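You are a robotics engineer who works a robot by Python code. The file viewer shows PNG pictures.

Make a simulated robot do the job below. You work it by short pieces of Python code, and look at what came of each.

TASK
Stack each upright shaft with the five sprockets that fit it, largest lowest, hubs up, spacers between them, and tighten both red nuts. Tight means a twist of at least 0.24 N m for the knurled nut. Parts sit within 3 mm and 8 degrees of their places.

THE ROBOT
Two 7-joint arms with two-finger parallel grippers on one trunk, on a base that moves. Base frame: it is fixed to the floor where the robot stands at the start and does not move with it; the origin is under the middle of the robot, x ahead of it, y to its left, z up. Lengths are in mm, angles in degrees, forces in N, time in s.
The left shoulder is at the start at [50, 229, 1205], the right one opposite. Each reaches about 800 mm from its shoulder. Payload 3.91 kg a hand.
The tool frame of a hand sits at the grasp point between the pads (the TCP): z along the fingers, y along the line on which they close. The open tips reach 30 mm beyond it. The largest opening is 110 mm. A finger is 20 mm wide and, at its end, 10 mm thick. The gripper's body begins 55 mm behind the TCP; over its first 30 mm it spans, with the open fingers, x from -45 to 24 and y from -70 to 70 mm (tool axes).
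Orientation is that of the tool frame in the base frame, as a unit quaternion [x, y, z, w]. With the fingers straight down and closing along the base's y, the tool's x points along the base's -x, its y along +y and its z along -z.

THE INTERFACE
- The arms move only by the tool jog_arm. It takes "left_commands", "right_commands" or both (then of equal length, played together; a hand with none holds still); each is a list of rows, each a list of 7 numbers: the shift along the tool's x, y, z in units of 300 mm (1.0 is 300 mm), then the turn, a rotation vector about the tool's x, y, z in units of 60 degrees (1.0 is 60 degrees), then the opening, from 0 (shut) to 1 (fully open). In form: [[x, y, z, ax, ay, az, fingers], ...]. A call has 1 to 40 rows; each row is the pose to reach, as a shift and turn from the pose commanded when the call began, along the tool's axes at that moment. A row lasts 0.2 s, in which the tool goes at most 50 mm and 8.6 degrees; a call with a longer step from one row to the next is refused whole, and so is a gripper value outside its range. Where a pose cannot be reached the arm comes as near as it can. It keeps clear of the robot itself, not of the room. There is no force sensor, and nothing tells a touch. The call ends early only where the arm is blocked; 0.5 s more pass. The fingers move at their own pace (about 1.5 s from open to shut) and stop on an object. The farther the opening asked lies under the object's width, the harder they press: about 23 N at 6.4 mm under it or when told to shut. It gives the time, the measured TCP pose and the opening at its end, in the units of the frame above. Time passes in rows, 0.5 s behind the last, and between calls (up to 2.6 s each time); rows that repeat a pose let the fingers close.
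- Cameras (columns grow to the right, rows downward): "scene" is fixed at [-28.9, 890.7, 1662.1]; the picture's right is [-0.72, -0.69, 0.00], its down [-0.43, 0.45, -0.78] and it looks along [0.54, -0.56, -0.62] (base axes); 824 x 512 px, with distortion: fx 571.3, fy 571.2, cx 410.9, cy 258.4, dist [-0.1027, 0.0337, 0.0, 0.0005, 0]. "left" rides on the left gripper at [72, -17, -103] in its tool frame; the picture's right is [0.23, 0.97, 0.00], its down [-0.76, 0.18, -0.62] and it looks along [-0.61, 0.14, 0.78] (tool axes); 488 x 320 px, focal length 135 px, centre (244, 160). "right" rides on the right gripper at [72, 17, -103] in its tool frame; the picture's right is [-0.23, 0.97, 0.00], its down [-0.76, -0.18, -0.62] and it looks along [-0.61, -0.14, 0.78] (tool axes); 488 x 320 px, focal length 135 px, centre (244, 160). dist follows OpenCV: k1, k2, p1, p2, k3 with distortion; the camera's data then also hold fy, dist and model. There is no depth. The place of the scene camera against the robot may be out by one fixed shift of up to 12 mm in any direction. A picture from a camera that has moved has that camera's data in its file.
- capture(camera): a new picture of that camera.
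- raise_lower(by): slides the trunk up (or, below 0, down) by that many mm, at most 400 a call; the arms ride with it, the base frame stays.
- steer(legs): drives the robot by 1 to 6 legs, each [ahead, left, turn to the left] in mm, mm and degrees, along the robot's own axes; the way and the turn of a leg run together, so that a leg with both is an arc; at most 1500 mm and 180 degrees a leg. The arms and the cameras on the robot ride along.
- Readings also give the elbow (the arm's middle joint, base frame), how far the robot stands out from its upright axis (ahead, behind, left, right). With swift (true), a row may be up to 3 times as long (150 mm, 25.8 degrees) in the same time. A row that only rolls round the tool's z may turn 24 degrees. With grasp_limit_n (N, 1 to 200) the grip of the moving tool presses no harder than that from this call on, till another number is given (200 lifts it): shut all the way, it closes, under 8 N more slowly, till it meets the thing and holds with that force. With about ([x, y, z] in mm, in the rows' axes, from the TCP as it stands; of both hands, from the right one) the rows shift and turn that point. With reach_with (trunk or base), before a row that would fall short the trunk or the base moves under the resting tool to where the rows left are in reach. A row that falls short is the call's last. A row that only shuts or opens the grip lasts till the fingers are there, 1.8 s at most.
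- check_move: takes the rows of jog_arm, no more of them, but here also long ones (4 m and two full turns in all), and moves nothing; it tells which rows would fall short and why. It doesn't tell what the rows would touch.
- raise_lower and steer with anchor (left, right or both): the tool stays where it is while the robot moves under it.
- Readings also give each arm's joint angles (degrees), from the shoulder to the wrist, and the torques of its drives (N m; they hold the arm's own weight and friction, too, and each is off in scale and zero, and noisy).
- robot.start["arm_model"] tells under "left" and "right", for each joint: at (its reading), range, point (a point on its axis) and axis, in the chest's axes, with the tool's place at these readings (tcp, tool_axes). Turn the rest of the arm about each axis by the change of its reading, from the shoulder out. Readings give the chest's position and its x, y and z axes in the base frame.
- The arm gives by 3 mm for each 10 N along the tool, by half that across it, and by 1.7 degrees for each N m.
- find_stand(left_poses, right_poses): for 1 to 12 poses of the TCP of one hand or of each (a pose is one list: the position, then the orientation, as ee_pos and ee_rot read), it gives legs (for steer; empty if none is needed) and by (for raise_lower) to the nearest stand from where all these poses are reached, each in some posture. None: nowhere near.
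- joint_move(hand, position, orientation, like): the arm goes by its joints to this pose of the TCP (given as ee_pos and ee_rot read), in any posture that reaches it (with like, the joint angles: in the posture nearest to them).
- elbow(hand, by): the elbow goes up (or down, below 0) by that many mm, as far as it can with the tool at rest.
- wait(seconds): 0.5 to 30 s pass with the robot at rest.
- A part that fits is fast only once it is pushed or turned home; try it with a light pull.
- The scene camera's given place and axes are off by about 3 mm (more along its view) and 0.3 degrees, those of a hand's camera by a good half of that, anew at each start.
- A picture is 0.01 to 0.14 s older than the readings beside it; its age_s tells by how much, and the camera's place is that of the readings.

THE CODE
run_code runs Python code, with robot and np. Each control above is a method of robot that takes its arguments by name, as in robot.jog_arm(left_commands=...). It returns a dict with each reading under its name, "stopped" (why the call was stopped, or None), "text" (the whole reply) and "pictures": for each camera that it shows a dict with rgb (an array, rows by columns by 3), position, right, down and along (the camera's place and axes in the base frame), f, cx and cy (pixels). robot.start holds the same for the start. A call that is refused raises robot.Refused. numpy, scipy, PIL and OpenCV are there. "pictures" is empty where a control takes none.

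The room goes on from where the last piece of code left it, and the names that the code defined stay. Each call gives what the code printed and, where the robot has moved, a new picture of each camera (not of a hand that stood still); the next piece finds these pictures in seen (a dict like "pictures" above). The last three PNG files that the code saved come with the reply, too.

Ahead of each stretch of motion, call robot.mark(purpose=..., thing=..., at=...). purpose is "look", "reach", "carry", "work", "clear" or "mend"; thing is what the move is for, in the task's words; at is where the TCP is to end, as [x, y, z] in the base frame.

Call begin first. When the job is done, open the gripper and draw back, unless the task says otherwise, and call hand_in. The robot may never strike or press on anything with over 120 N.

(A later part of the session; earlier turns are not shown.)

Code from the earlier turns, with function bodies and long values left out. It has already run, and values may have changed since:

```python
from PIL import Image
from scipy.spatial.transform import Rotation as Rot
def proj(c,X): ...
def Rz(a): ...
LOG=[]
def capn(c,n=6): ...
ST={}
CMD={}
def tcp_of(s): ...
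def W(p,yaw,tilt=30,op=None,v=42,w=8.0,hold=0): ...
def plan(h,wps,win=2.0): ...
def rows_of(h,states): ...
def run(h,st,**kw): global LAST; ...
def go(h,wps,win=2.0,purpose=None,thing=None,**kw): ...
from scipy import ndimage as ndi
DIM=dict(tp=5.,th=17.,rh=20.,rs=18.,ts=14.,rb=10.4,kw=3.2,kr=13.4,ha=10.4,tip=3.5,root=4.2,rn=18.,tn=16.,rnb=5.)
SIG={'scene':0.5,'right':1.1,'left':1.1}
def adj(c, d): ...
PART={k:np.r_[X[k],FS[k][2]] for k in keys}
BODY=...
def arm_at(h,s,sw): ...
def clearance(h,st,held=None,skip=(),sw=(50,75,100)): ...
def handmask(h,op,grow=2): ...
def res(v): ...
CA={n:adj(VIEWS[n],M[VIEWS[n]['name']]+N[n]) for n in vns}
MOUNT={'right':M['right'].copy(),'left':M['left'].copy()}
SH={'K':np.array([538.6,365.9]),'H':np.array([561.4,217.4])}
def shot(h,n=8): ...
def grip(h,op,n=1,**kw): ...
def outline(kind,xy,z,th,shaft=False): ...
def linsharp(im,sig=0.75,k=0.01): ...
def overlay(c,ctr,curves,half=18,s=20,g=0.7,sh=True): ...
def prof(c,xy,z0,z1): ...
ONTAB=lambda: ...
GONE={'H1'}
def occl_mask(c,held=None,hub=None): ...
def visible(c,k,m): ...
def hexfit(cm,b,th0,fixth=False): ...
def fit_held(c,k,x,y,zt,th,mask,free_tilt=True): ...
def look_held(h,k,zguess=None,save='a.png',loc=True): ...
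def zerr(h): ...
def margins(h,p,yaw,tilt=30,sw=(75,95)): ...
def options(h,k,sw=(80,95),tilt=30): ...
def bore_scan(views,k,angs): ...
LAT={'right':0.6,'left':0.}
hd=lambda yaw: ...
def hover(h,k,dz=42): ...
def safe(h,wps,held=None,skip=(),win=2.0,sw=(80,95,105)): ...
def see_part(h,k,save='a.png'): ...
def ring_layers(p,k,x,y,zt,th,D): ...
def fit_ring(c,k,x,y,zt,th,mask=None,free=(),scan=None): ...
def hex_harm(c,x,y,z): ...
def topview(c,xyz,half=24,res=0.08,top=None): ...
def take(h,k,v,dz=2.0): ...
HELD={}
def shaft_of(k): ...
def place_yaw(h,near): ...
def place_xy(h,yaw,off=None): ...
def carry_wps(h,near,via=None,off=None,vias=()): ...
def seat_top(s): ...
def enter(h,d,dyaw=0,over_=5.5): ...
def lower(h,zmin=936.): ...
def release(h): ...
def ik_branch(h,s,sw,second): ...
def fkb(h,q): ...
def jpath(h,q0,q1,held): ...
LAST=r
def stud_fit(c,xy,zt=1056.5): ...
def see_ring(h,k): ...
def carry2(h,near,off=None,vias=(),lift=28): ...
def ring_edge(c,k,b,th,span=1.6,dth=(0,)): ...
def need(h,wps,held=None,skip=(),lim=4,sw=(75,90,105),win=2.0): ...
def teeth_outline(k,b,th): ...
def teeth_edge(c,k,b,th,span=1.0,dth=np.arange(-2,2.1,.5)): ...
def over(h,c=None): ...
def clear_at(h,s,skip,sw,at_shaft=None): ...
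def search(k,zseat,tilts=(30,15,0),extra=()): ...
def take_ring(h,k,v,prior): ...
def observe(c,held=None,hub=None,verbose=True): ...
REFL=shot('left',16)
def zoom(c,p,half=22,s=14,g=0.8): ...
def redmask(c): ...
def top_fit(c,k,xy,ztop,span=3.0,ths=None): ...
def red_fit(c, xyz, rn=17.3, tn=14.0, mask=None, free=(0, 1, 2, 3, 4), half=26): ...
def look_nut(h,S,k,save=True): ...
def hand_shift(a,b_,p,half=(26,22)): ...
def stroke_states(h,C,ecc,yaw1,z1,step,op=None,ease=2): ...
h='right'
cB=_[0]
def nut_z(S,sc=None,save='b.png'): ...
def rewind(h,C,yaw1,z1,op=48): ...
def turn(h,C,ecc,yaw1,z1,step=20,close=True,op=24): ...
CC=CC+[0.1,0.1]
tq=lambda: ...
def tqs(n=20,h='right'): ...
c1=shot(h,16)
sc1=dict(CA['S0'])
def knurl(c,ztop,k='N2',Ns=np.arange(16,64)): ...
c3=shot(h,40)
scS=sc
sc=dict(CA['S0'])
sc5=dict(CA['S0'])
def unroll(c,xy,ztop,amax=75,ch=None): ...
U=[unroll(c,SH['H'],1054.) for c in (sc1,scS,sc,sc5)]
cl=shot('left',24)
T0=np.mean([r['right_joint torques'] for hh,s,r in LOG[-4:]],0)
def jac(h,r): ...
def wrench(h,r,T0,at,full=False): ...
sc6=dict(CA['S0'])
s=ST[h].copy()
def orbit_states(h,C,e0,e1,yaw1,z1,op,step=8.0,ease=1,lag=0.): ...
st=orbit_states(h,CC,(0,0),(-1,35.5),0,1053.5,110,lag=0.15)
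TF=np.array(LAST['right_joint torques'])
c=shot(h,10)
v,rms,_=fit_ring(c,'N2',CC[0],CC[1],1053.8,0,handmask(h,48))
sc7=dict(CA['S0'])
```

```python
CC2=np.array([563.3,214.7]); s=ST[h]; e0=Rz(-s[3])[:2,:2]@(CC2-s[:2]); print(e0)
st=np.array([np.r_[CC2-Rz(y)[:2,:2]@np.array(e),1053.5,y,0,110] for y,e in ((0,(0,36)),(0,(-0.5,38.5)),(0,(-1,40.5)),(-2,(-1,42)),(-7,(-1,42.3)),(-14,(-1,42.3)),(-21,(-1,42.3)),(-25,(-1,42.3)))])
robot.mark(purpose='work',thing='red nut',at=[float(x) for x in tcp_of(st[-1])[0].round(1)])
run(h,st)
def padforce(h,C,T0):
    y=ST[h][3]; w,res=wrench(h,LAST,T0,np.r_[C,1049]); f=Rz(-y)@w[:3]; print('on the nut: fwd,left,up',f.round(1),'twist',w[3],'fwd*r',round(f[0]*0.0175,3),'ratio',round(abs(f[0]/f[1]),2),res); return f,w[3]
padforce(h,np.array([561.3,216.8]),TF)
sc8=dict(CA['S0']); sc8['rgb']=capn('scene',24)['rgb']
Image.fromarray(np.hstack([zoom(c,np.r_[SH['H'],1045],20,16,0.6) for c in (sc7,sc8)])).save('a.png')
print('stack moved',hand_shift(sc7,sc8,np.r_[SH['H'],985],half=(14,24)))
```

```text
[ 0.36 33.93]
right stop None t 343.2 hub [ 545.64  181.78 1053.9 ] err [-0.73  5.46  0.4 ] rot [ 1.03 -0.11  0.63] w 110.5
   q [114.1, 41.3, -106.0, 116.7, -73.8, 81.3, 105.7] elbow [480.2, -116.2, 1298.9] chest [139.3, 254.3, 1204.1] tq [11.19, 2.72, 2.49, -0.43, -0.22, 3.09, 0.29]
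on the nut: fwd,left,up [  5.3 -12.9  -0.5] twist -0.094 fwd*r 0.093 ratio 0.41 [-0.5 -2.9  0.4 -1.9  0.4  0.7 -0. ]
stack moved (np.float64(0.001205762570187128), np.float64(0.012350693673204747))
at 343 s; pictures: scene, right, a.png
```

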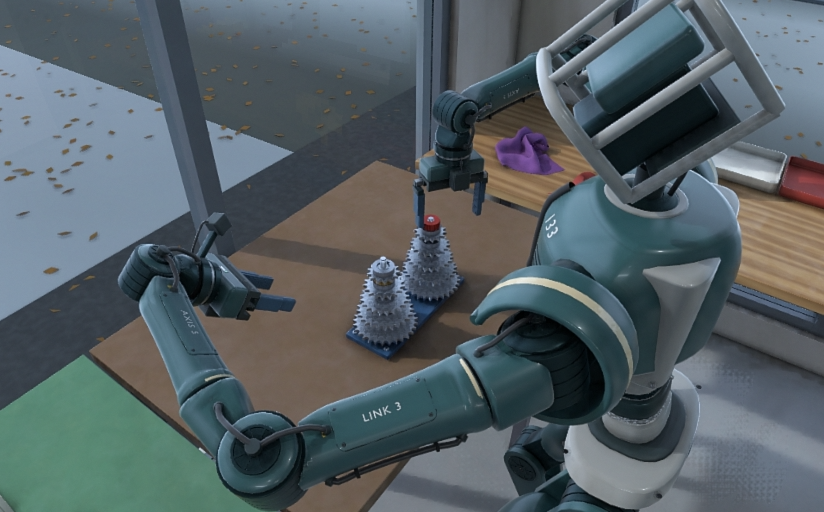

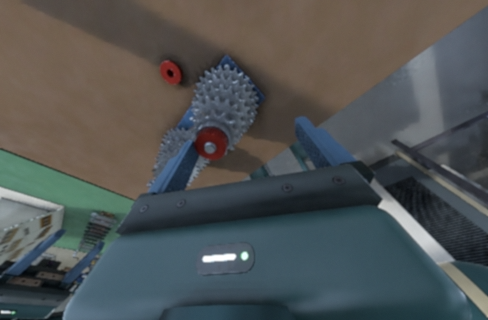

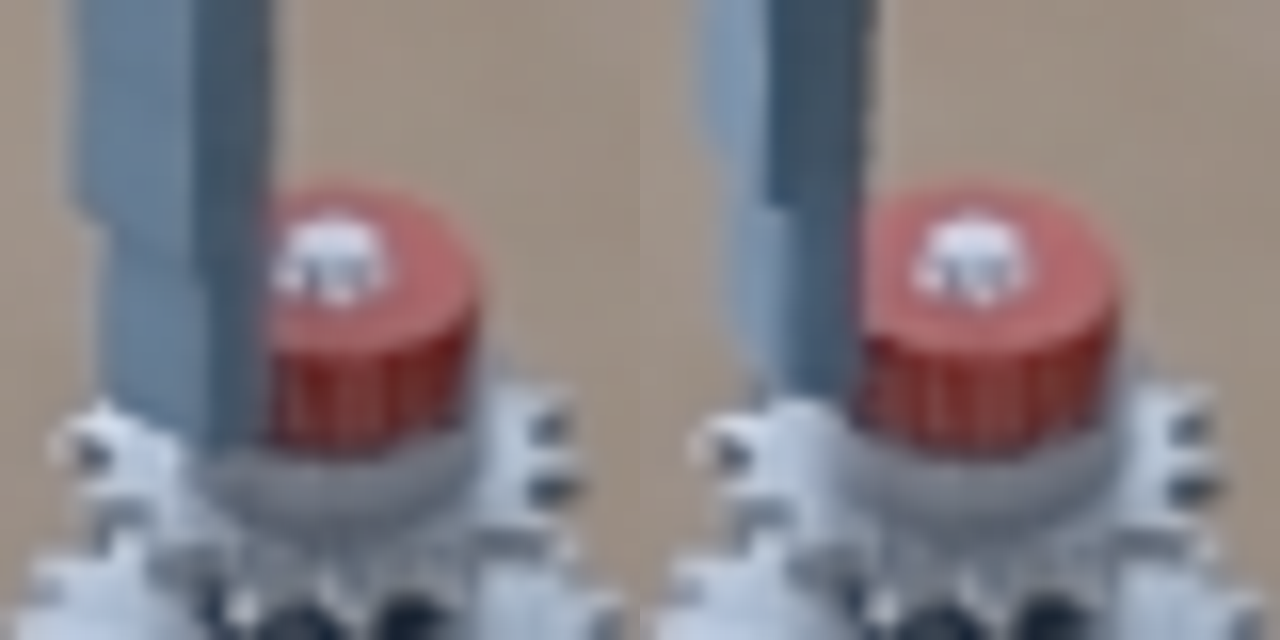

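```python
st=orbit_states(h,CC2,(-1,42.3),(-3,48),-58,1052.5,110,step=6)
print(robot.check_move(right_commands=rows_of(h,st))['text'])
robot.mark(purpose='work',thing='red nut',at=[float(x) for x in tcp_of(st[-1])[0].round(1)])
run(h,st)
padforce(h,np.array([561.3,216.8]),TF)
sc9=dict(CA['S0']); sc9['rgb']=capn('scene',24)['rgb']; c=shot(h,10)
Image.fromarray(np.hstack([zoom(c_,np.r_[SH['H'],1045],20,16,0.6) for c_ in (sc8,sc9)])).save('a.png')
Image.fromarray(zoom(c,np.r_[CC,1048],36,10,0.7)).save('b.png')
print('stack moved',hand_shift(sc7,sc9,np.r_[SH['H'],985],half=(14,24)))
```

```text
every row is in reach
right stop None t 345.0 hub [ 529.04  196.13 1054.81] err [4.52 8.88 2.3 ] rot [ 1.45 -0.93  0.87] w 110.5
   q [116.4, 39.5, -107.2, 119.8, -73.2, 78.6, 142.5] elbow [483.6, -107.6, 1309.4] chest [140.5, 255.3, 1203.8] tq [7.87, 2.0, 0.8, 3.8, 2.6, 4.48, 0.55]
on the nut: fwd,left,up [  9.3 -20.9  -1.7] twist -0.203 fwd*r 0.162 ratio 0.44 [ 2.  -3.  -1.1 -0.7  0.2  0.2  0. ]
stack moved (np.float64(-0.02029173826578995), np.float64(0.011225549594017604))
at 345 s; pictures: scene, right, a.png, b.png
```

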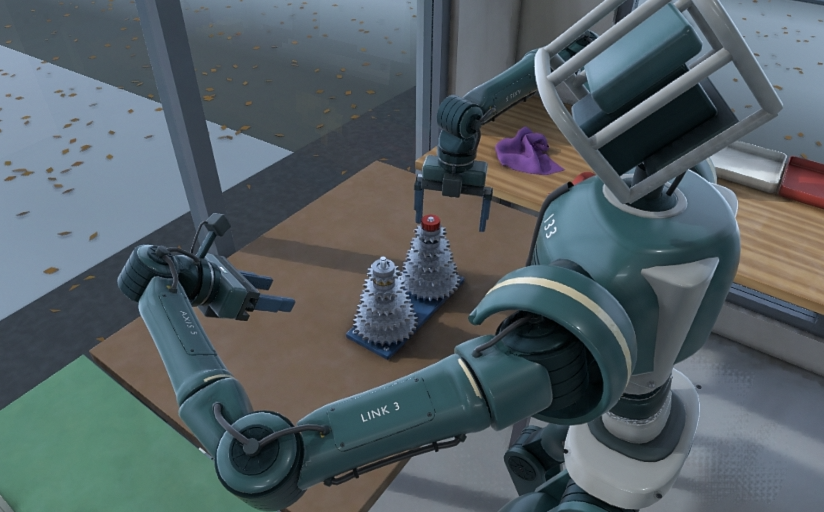

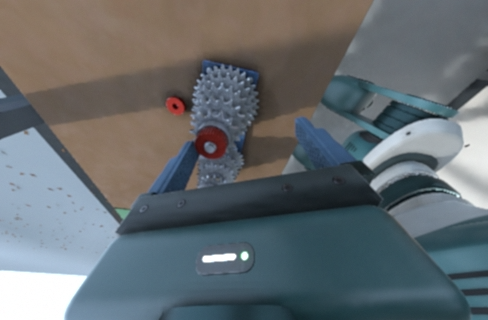

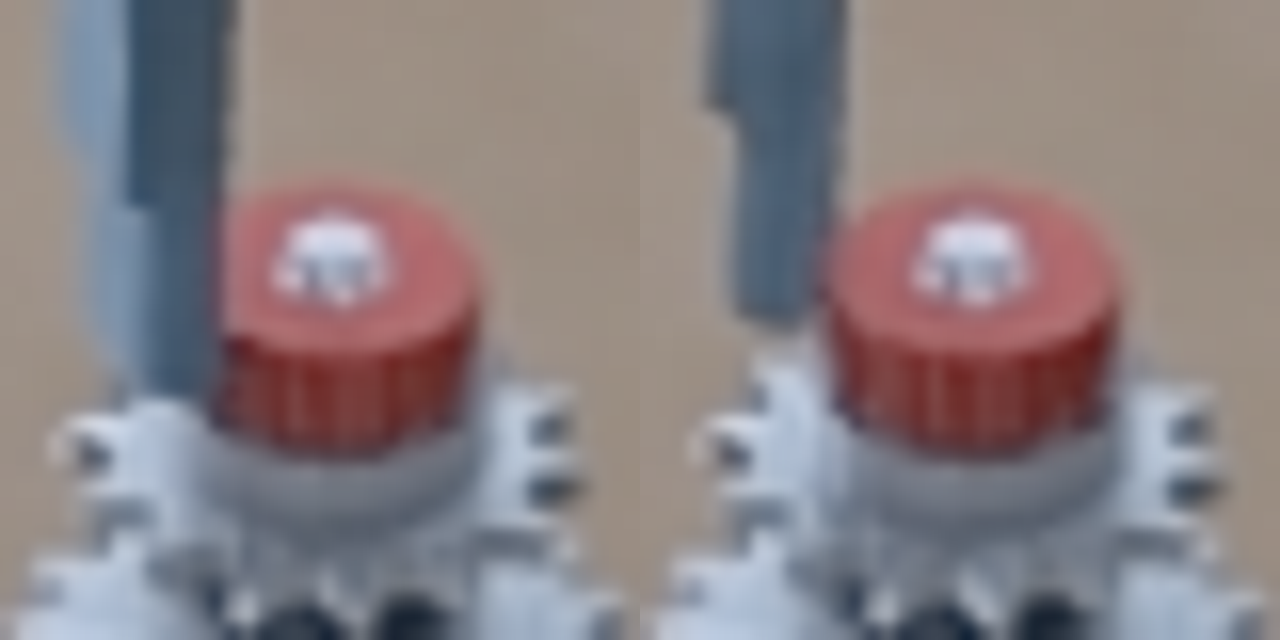

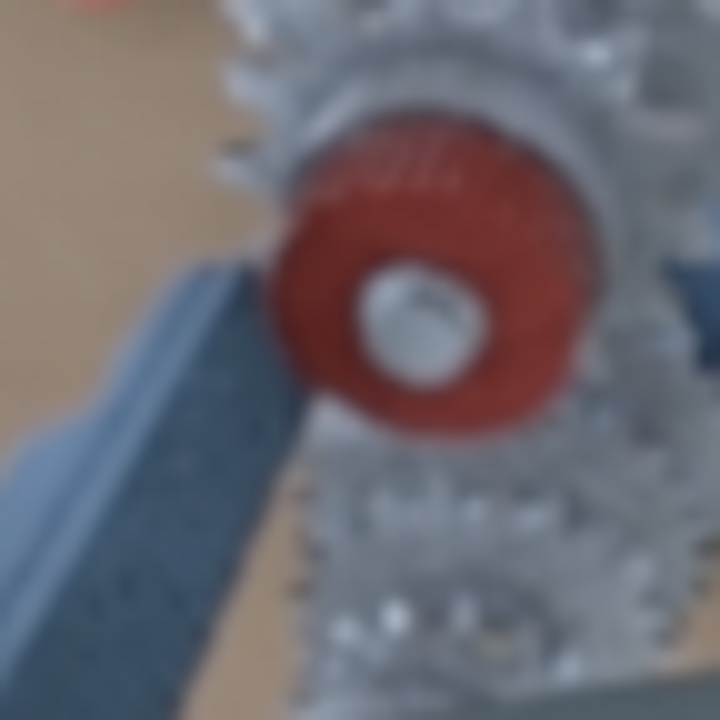

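```python
seq=[(-60,(-3.7,50.5),1051.6),(-63,(-4.5,53),1050.6),(-67,(-5.3,55.3),1049.8),(-72,(-5.5,55.8),1049.6),(-77,(-5.5,55.8),1049.6),(-82,(-5.5,55.8),1049.6),(-85,(-5.5,55.8),1049.6)]
st=np.array([np.r_[CC2-Rz(y)[:2,:2]@np.array(e),z,y,0,110] for y,e,z in seq])
print(robot.check_move(right_commands=rows_of(h,st))['text'])
robot.mark(purpose='work',thing='red nut',at=[float(x) for x in tcp_of(st[-1])[0].round(1)])
run(h,st)
padforce(h,np.array([561.3,216.8]),TF)
sc10=dict(CA['S0']); sc10['rgb']=capn('scene',24)['rgb']; c=shot(h,10)
Image.fromarray(np.hstack([zoom(c_,np.r_[SH['H'],1045],20,16,0.6) for c_ in (sc9,sc10)])).save('a.png')
Image.fromarray(zoom(c,np.r_[CC,1048],36,10,0.7)).save('b.png')
print('stack moved',hand_shift(sc7,sc10,np.r_[SH['H'],985],half=(14,24)))
```

```text
every row is in reach
right stop None t 346.8 hub [ 523.79  211.91 1053.03] err [14.71  6.94  3.4 ] rot [ 1.65 -2.44  1.32] w 110.5
   q [123.7, 34.0, -114.7, 120.8, -70.7, 71.0, 171.4] elbow [476.8, -85.4, 1343.2] chest [142.4, 256.4, 1206.3] tq [4.1, -1.75, 0.25, 10.66, 6.71, 4.08, 0.82]
on the nut: fwd,left,up [ 14.  -32.1  -5.2] twist -0.344 fwd*r 0.245 ratio 0.44 [ 1.6 -2.7 -0.5  1.4 -0.8  0.   0.3]
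stack moved (np.float64(-0.023832789201675506), np.float64(0.012604136660911142))
at 347 s; pictures: scene, right, a.png, b.png
```

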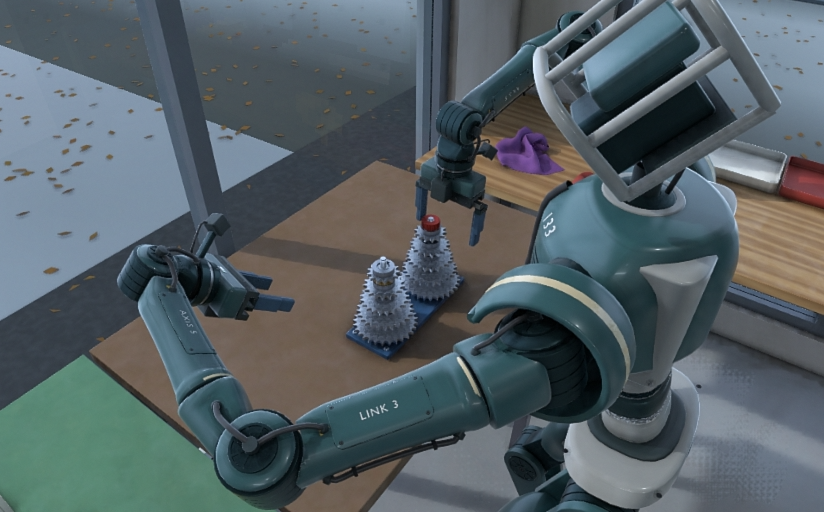

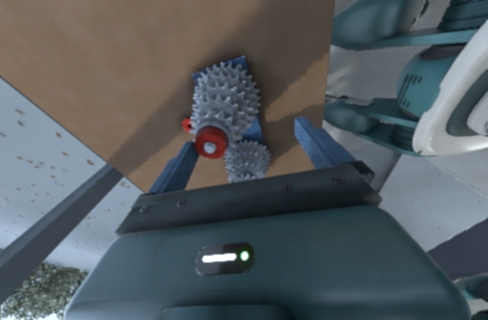

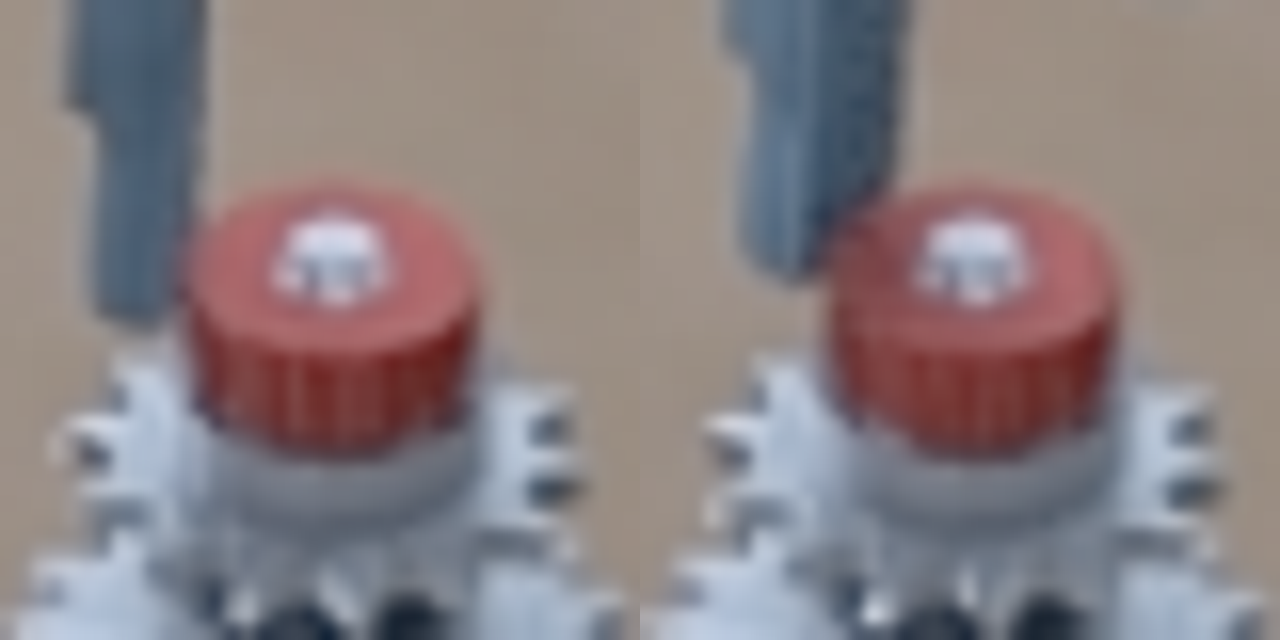

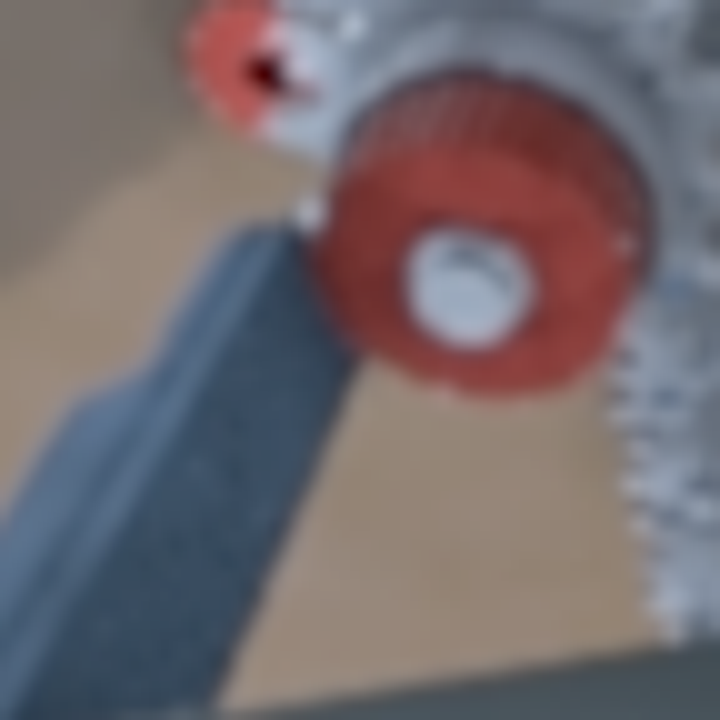

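```python
seq=[(-85,(-6.3,58),1048.9),(-85.5,(-7.5,60.3),1048.2),(-86,(-9,61.3),1048),(-87,(-10.5,61.4),1048),(-88,(-12,61.4),1048),(-88.5,(-12.7,61.4),1048)]
st=np.array([np.r_[CC2-Rz(y)[:2,:2]@np.array(e),z,y,0,110] for y,e,z in seq])
t=robot.check_move(right_commands=rows_of(h,st))['text']; print(t); assert 'every row' in t
robot.mark(purpose='work',thing='red nut',at=[float(x) for x in tcp_of(st[-1])[0].round(1)])
run(h,st)
padforce(h,np.array([561.3,216.8]),TF)
sc11=dict(CA['S0']); sc11['rgb']=capn('scene',24)['rgb']; c=shot(h,10)
Image.fromarray(np.hstack([zoom(c_,np.r_[SH['H'],1045],20,16,0.6) for c_ in (sc10,sc11)])).save('a.png')
v,rms,_=fit_ring(c,'N2',*(ST[h][:2]+Rz(ST[h][3])[:2,:2]@[-4,38]),ST[h][2]+0.5,0,handmask(h,48)); print('nut in tool frame',(Rz(-ST[h][3])[:2,:2]@(v[:2]-ST[h][:2])).round(2))
Image.fromarray(zoom(c,np.r_[v[:2],ST[h][2]-5],36,10,0.7)).save('b.png')
print('stack moved',hand_shift(sc7,sc11,np.r_[SH['H'],985],half=(14,24)))
```

```text
every row is in reach
right stop None t 348.3 hub [ 523.59  211.7  1053.05] err [20.05 10.5   5.  ] rot [ 2.15 -3.54  1.34] w 110.1
   q [133.5, 30.0, -125.4, 122.1, -65.4, 61.6, 171.9] elbow [456.7, -67.8, 1389.1] chest [142.7, 254.9, 1203.4] tq [3.05, -3.02, -0.23, 16.03, 8.14, 5.15, 0.86]
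on the nut: fwd,left,up [ 18.2 -41.3  -6.1] twist -0.346 fwd*r 0.319 ratio 0.44 [-1.  -2.5  1.5  1.3 -1.3  0.5  0.5]
nut in tool frame [ 0.07 36.9 ]
stack moved (np.float64(-0.03437743146180885), np.float64(-0.030567850428792228))
at 348 s; pictures: scene, right, a.png, b.png
```

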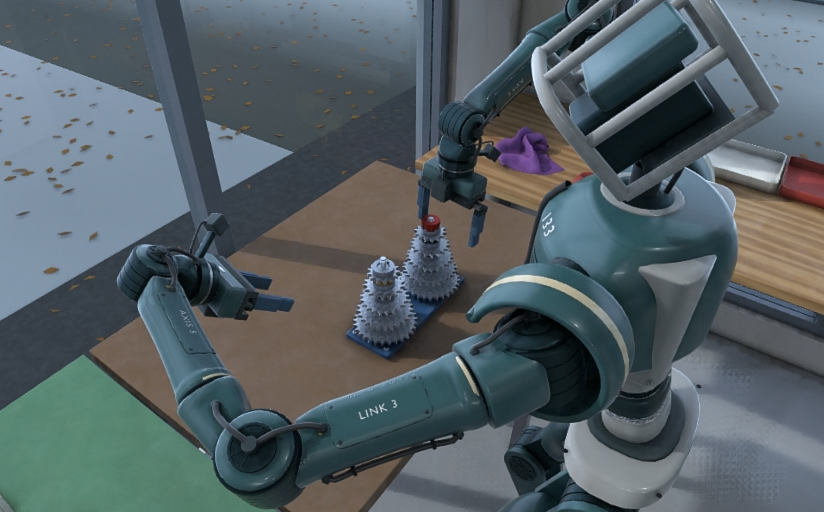

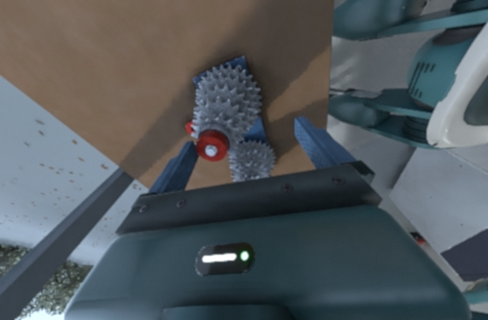

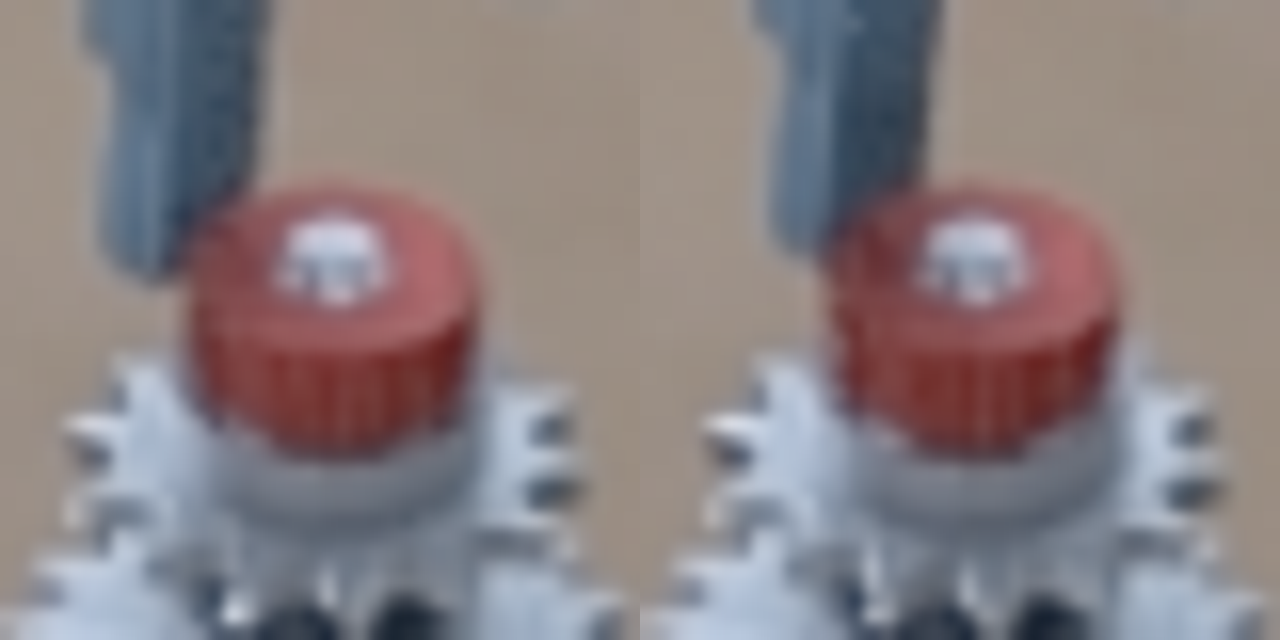

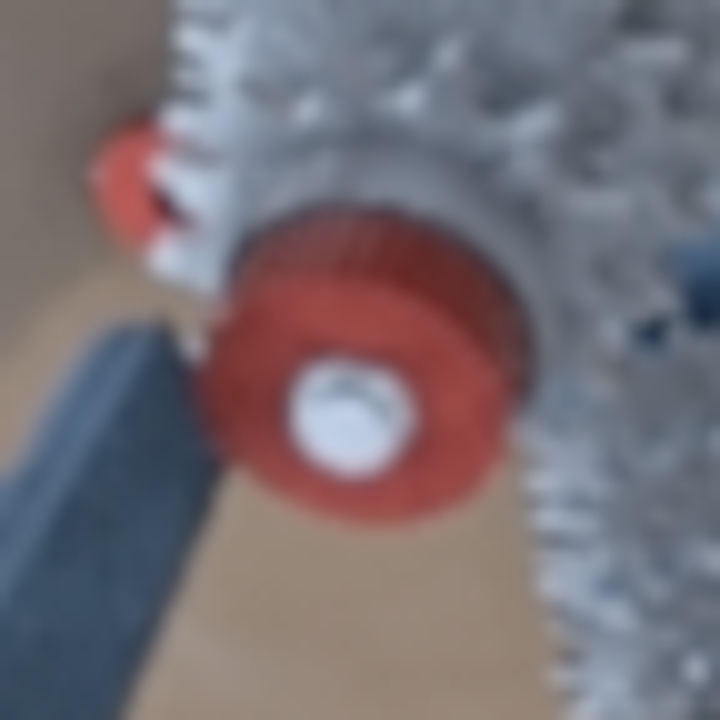

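```python
def rawcam(c): return adj(dict(c,position=c['raw']['position'],right=c['raw']['right'],down=c['raw']['down'],along=c['raw']['along']),MOUNT[c['name']])
DIM['tn']=13.7; PART['N1'][2]=894.1; est=[]
for nm,c in (('cB',cB),('c1',c1),('c3',c3),('left',cl),('leftref',REFL)):
    cc=rawcam(c); v,rms,_=fit_ring(cc,'N1',660,262,894.1,0,None); v,rms,_=fit_ring(cc,'N1',v[0],v[1],894.1,0,None); print(nm,v[:2],round(rms,1)); est.append(v[:2])
n1=np.median(est,0); print(n1); PART['N1'][:2]=n1
STACK_N={'H':'N2'}
p=np.r_[n1,893.]
print([(y,round(clear_at(h,np.r_[p,y,0,50],('N1','N2'),(105,120)))) for y in list(range(5,50,5))+list(range(160,205,5))])
print([(y,round(clear_at(h,np.r_[p+[0,0,dz],y,0,50],('N1','N2'),(105,120)))) for y in (20,25,180,) for dz in (0,20,40,60,80,100,130,160)])
print(BODY.min(0),BODY.max(0),len(BODY))
for y in (90,180,250,-70): print(y,[(round(x[0]),np.round(x[2]).astype(int).tolist()) for x in arm_at(h,np.r_[SH['K'],1058,y,0,50],(95,115))])
```

```text
cB [661.53 262.42] 1.8
c1 [662.82 262.43] 2.1
c3 [661.84 262.28] 2.6
left [662.28 265.56] 1.3
leftref [662.05 264.61] 1.4
[662.05 262.43]
[(5, 11), (10, 13), (15, 15), (20, 16), (25, 17), (30, 16), (35, 15), (40, 13), (45, 10), (160, 7), (165, 13), (170, 19), (175, 18), (180, 12), (185, 8), (190, 0), (195, -6), (200, -12)]
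[(20, 16), (20, 25), (20, 26), (20, 33), (20, 37), (20, 50), (20, 72), (20, 93), (25, 17), (25, 25), (25, 26), (25, 33), (25, 37), (25, 50), (25, 72), (25, 93), (180, 12), (180, 16), (180, 25), (180, 39), (180, 48), (180, 58), (180, 80), (180, 101)]
[ -65.  -70. -230.] [ 65.  70. -55.] 1864
90 [(23, [99, 7, -89, 90, -81, 92, 2]), (29, [113, 6, -105, 90, -66, 78, -2])]
180 [(23, [99, 7, -89, 90, -81, 92, -88]), (29, [113, 6, -105, 90, -66, 78, -92])]
250 [(14, [99, 7, -89, 90, -81, 92, -158]), (10, [113, 6, -105, 90, -66, 78, -162])]
-70 [(10, [99, 7, -89, 90, -81, 92, 162]), (14, [113, 6, -105, 90, -66, 78, 158])]
at 348 s; pictures: none, as the robot has not moved
```

```python
y=ST[h][3]
st=np.array([np.r_[CC2-Rz(y)[:2,:2]@np.array(e),z,y,0,110] for e,z in (((-10.5,56),1049.5),((-7,47.5),1052),((-4,39),1054),((-3,34),1057))])
S0_,C0_=ST[h].copy(),CMD[h]
ST[h]=st[-1].copy(); CMD[h]=tcp_of(ST[h]); s=ST[h]; hv=np.r_[n1-[0.3,1.2],932.]
wp=[W(s[:3]+[0,0,28],y+4,0,op=105,v=14),W([600,235,1095],-35,0,op=70),W([668,263,1060],15,0,op=54),W(hv+[2,0,50],25,0,op=54,v=32),W(hv,25,0,op=54,v=22)]
st2=plan(h,wp); print(clearance(h,st2,None,('N1','N2'),(105,125)))
ST[h],CMD[h]=S0_,C0_
full=np.vstack([st,st2]); t=robot.check_move(right_commands=rows_of(h,full))['text']; print(len(full),t); print(full[3:10].round(1))
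```

```text
{('fing', 'shaftH'): (14, 0), ('fing', 'studH'): (16, 1), ('fing', 'H5'): (8, 0)}
26 every row is in reach
[[ 529.4  210.8 1057.   -88.5    0.   110. ]
 [ 529.4  210.8 1060.4  -88.     0.   109.4]
 [ 529.4  210.8 1070.   -86.6    0.   107.7]
 [ 531.8  211.6 1080.8  -83.5    0.   104.6]
 [ 539.2  214.2 1086.2  -77.7    0.   100.2]
 [ 550.   217.9 1087.9  -70.     0.    94.8]
 [ 561.   221.6 1089.5  -62.3    0.    89.3]]
at 348 s; pictures: scene
```

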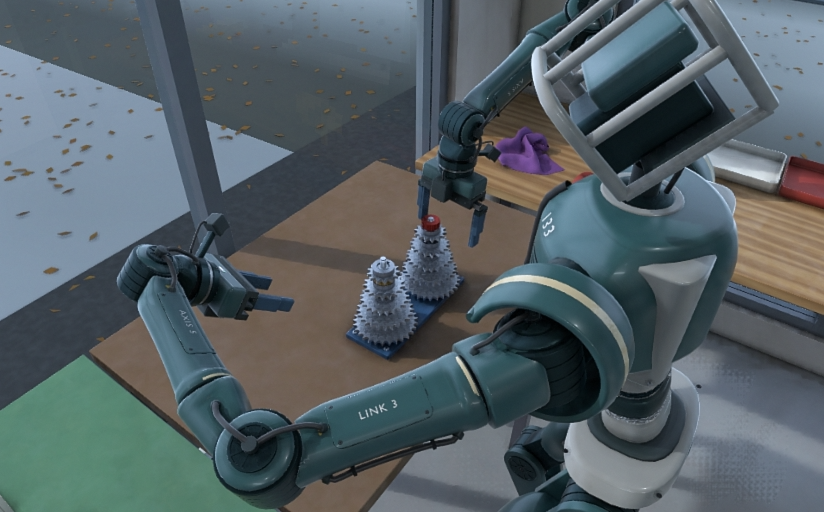

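```python
robot.mark(purpose='clear',thing='red nut',at=[float(x) for x in tcp_of(full[6])[0].round(1)])
run(h,full[:7]); HELD.pop(h,None)
robot.mark(purpose='reach',thing='red nut',at=[float(x) for x in tcp_of(full[-1])[0].round(1)])
run(h,full[7:])
c=shot(h,12); m=handmask(h,c['op']); vN,rms,_=fit_ring(c,'N1',hv[0],hv[1],893.8,0,m); vN,rms,_=fit_ring(c,'N1',vN[0],vN[1],893.8,0,m); print(vN,rms,vN[:2]-hv[:2])
print(fit_ring(c,'N1',vN[0],vN[1],893.8,0,m,free=('rn','rnb','tn'))[:2])
Image.fromarray(overlay(c,[vN[0],vN[1],893.8],[(outline(17,vN[:2],893.8,0),(255,255,0)),(outline(6.1,vN[:2],893.8,0),(0,255,0))],half=24,s=12,sh=False,g=0.7)).save('a.png')
sc12=dict(CA['S0']); sc12['rgb']=capn('scene',24)['rgb']
Image.fromarray(np.hstack([zoom(c_,np.r_[SH['H'],1045],20,16,0.6) for c_ in (sc11,sc12)])).save('b.png')
```

```text
right stop None t 350.3 hub [ 531.56  211.1  1080.8 ] err [-0.26 -0.52 -0.01] rot [ 0.01 -0.16  0.13] w 105.2
   q [132.7, 29.3, -121.9, 114.5, -58.4, 70.0, 161.8] elbow [460.5, -63.1, 1387.1] chest [139.4, 254.4, 1204.6] tq [10.49, -0.51, 4.58, -1.96, -0.01, 0.06, 0.05]
right stop None t 354.6 hub [659.03 261.54 930.7 ] err [-2.65  0.37 -1.3 ] rot [-0.16  0.2   0.07] w 54.1
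   q [98.9, 17.7, -115.2, 79.8, -76.8, 69.9, 42.1] elbow [531.1, 9.3, 1240.2] chest [139.9, 253.3, 1204.2] tq [15.35, 0.12, 5.64, -0.4, -0.08, -0.01, -0.03]
[662.73 261.49   0.   893.8 ] 2.7065656644324076 [0.99 0.26]
(array([662.54, 261.7 ,   0.  , 893.8 ,  17.75,   6.53,  12.88]), 2.4139090190258483)
at 355 s; pictures: scene, right, left, a.png, b.png
```

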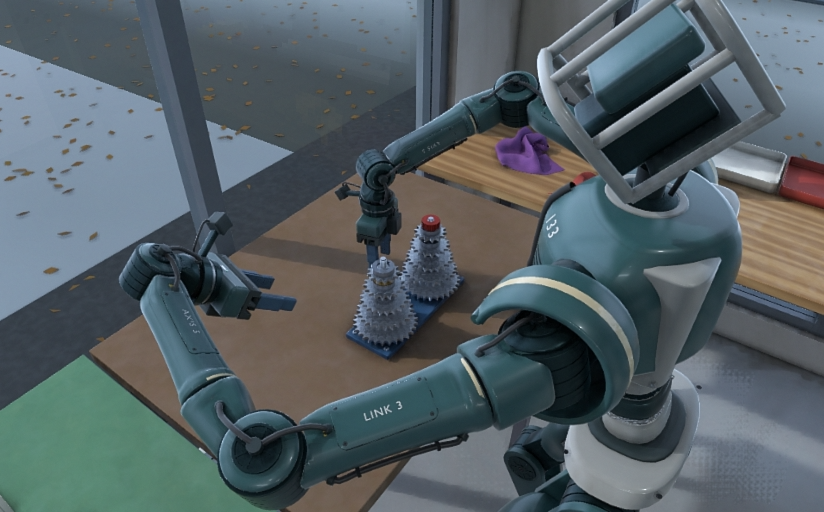

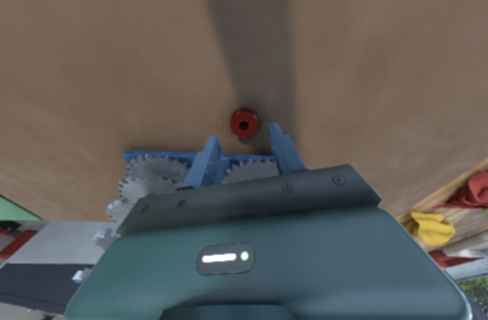

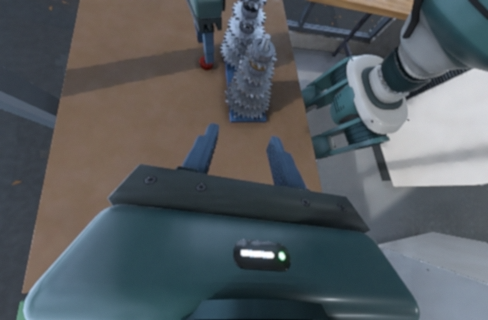

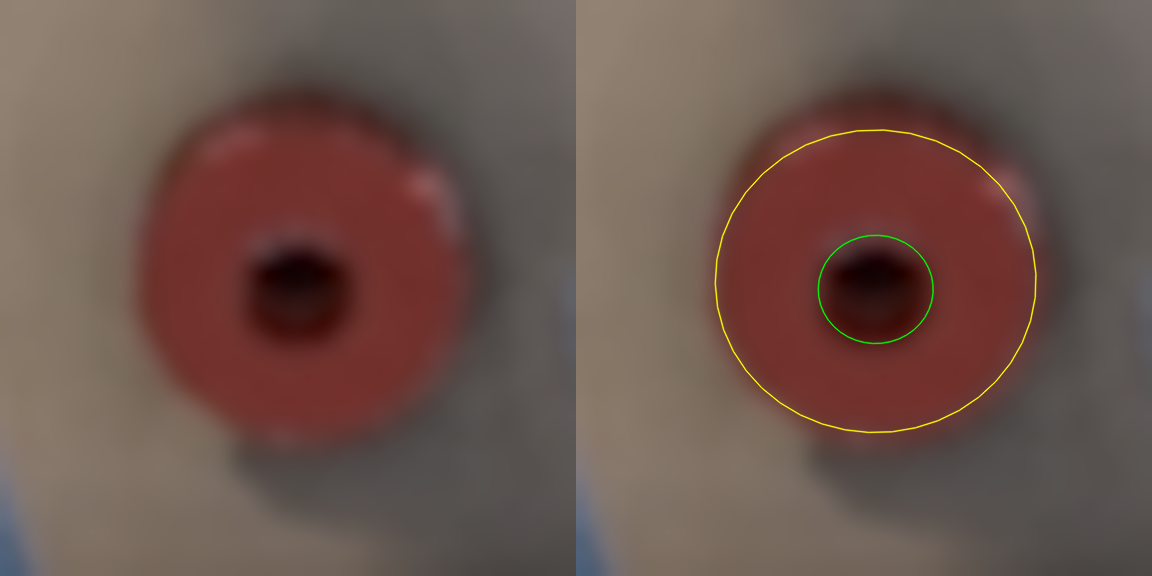

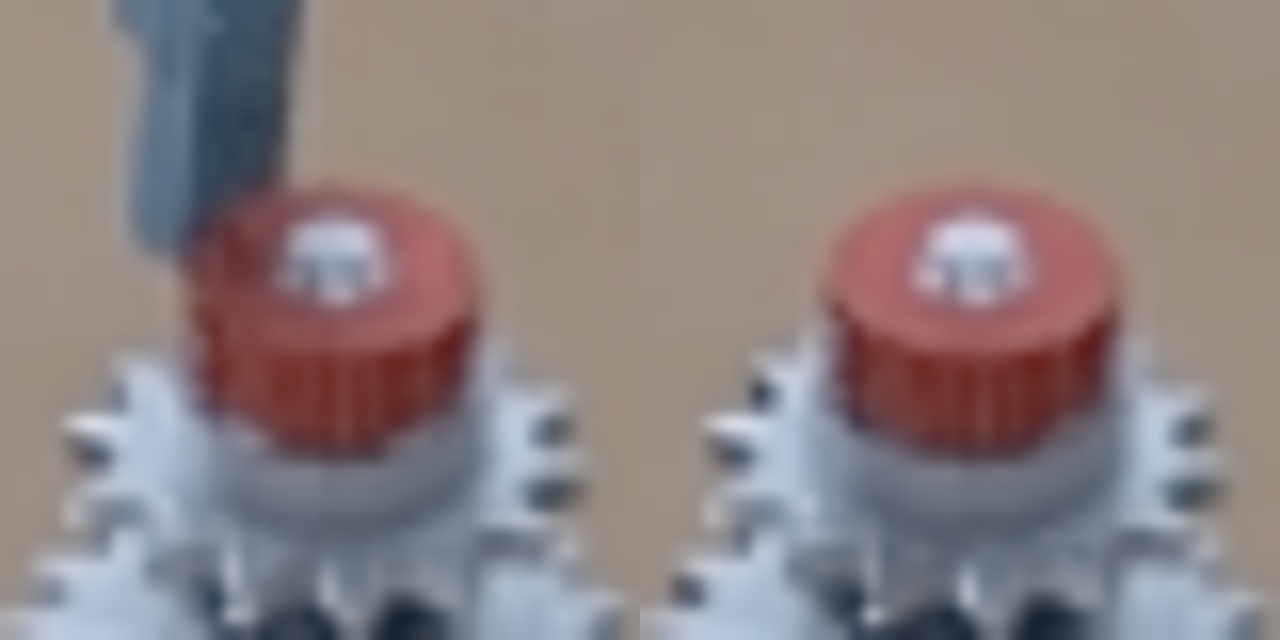

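```python
yaw=ST[h][3]; p=np.r_[662.6,261.6,893.5]-LAT[h]*hd(yaw+90)
wp=[W(p+[0,0,14],yaw,0,v=22),W(p,yaw,0,v=10)]; need(h,wp,skip=('N1','N2'),sw=(105,120),win=1.5)
go(h,wp,win=1.5,purpose='reach',thing='red nut')
grip(h,24); GONE.add('N1'); ztop=894.1-0.3+0.5
c=shot(h,12); m=handmask(h,c['op']+1); v,rms,_=fit_ring(c,'N1',p[0],p[1],ztop,0,m); print('in hand',v,rms,Rz(-yaw)[:2,:2]@(v[:2]-p[:2]))
HELD[h]=dict(k='N1',off=Rz(-yaw)@np.r_[v[:2]-p[:2],ztop-p[2]],ang=0.); print(HELD)
Image.fromarray(overlay(c,[v[0],v[1],v[3]],[(outline(17,v[:2],v[3],0),(255,255,0)),(outline(6.1,v[:2],v[3],0),(0,255,0))],half=24,s=12,sh=False,g=0.7)).save('a.png')
```

```text
5 rows; near: {('body', 'H4'): (20, 3), ('body', 'H3'): (17, 4)} every row is in reach
right stop None t 355.8 hub [661.43 260.84 893.4 ] err [-1.35 -0.16 -0.1 ] rot [-0.16  0.2   0.18] w 54.1
   q [94.9, 16.6, -116.6, 77.3, -79.1, 66.9, 41.6] elbow [534.7, 12.9, 1221.7] chest [139.9, 253.3, 1204.2] tq [14.9, 0.33, 5.35, -0.08, -0.05, 0.01, 0.05]
right stop None t 356.6 hub [661.47 260.75 893.5 ] err [-1.35 -0.26  0.  ] rot [-0.14  0.09  0.18] w 34.6
   q [94.9, 16.6, -116.6, 77.3, -79.1, 66.8, 41.6] elbow [534.7, 12.9, 1221.7] chest [139.9, 253.3, 1204.2] tq [14.95, -0.29, 5.32, -0.33, 0.0, 0.11, 0.02]
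in hand [662.97 261.61  -0.   894.3 ] 2.632361785454508 [0.34 0.45]
{'right': {'k': 'N1', 'off': array([0.34, 0.45, 0.8 ]), 'ang': 0.0}}
at 357 s; pictures: scene, right, a.png
```

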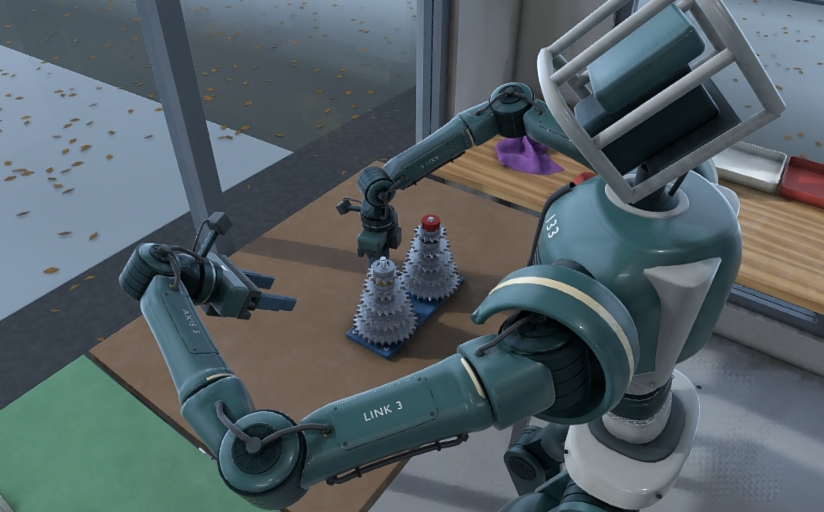

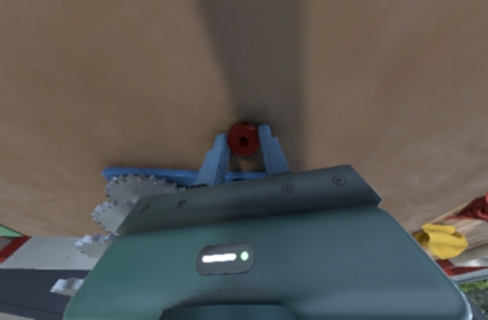

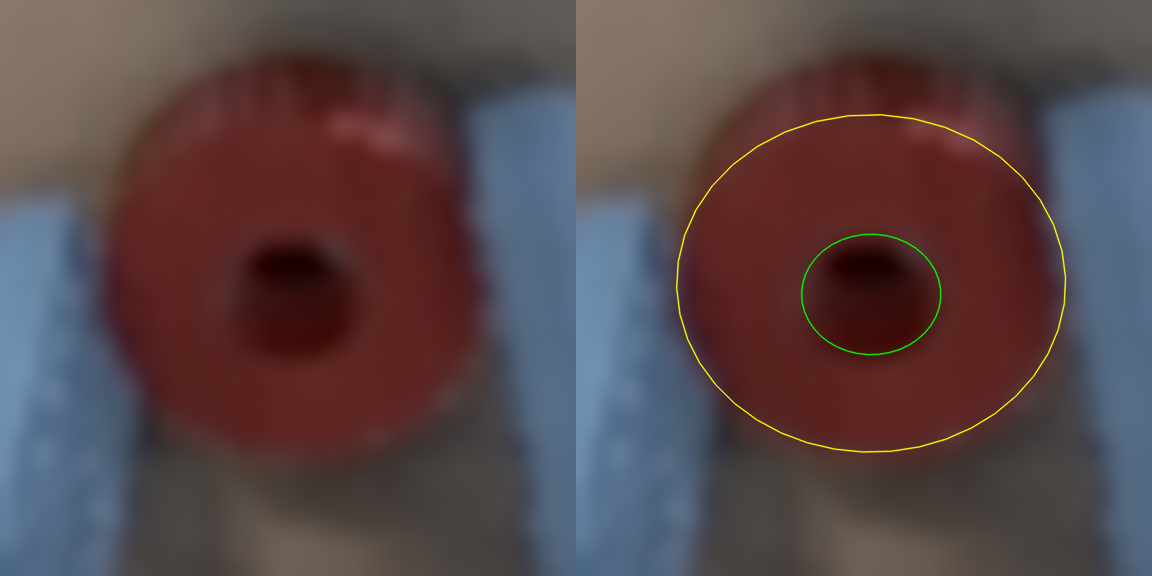

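```python
s=ST[h]; yaw=165.
xy=np.array([538.9,363.4,0])-Rz(yaw)@HELD[h]['off']*[1,1,0]
wp=[W(s[:3]+[1,0,30],s[3],0,v=20),W([662,270,985],35,0,v=34),W([635,295,1090],80,0),W(xy+[0,0,1090],yaw-8,0,v=30),W(xy+[0,0,1075],yaw,0,v=10)]
need(h,wp[:-1],'N1',skip=('N2',),sw=(100,120))
go(h,wp,purpose='carry',thing='red nut'); TF0=np.array(LAST['right_joint torques'])
c=shot(h,16); CK=c; b=ST[h][:3]+Rz(yaw)@HELD[h]['off']
m=handmask(h,c['op']+1); vn,rms,_=fit_ring(c,'N1',b[0],b[1],b[2],0,m); print('nut',vn,vn[:2]-b[:2],rms)
o=top_fit(c,'K5',b[:2].copy(),1040.2,ths=np.arange(-87,-74,1.5)); t=o['all']
Image.fromarray(overlay(c,np.r_[b[:2],1042],[(outline(17,vn[:2],b[2],0),(255,255,0)),(outline(20,t[:2],1040.2,0),(0,255,0)),(outline(20,t[:2],1028.2,0),(0,160,0)),(teeth_outline('K5',np.r_[t[:2],1040.2],t[2]),(0,255,255))],half=36,s=10,sh=False,g=0.7)).save('a.png')
sc=dict(CA['S0']); sc['rgb']=capn('scene',16)['rgb']
Image.fromarray(overlay(sc,np.r_[SH['K'],1058],[(outline(17.4,SH['K'],1076,0),(255,255,0)),(outline(17.4,SH['K'],1062.3,0),(255,255,0)),(outline(20,SH['K'],1040.5,0),(0,255,0))],half=22,s=15,sh=False,g=0.7)).save('b.png')
cl=shot('left',16)
Image.fromarray(np.clip(cl['rgb'][:80,225:305],0,255).astype(np.uint8)).resize((880,880),Image.BICUBIC).save('c.png')
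```

```text
21 rows; near: {('part', 'studK'): (19, 17)} every row is in reach
right stop None t 361.5 hub [ 538.88  365.29 1074.3 ] err [-0.55  1.55 -0.7 ] rot [-0.03 -0.23 -0.06] w 24.3
   q [105.5, 7.5, -93.3, 89.7, -74.9, 88.9, -73.8] elbow [522.0, 63.0, 1287.3] chest [139.0, 253.1, 1204.8] tq [12.88, 1.36, 5.93, -0.59, 0.0, 0.0, 0.0]
nut [ 536.07  362.1     0.   1075.8 ] [-2.83 -1.3 ] 10.236115560523894
teeth [np.float64(2.25), np.float64(-1.5)] -79.5 0.456
hubtop [np.float64(-2.5), np.float64(2.25)] -85.5 0.461
hubfoot [np.float64(-2.0), np.float64(-0.5)] -84.0 0.587
all [np.float64(-1.0), np.float64(1.5)] -79.5 0.92
at 362 s; pictures: scene, right, a.png, b.png, c.png
```

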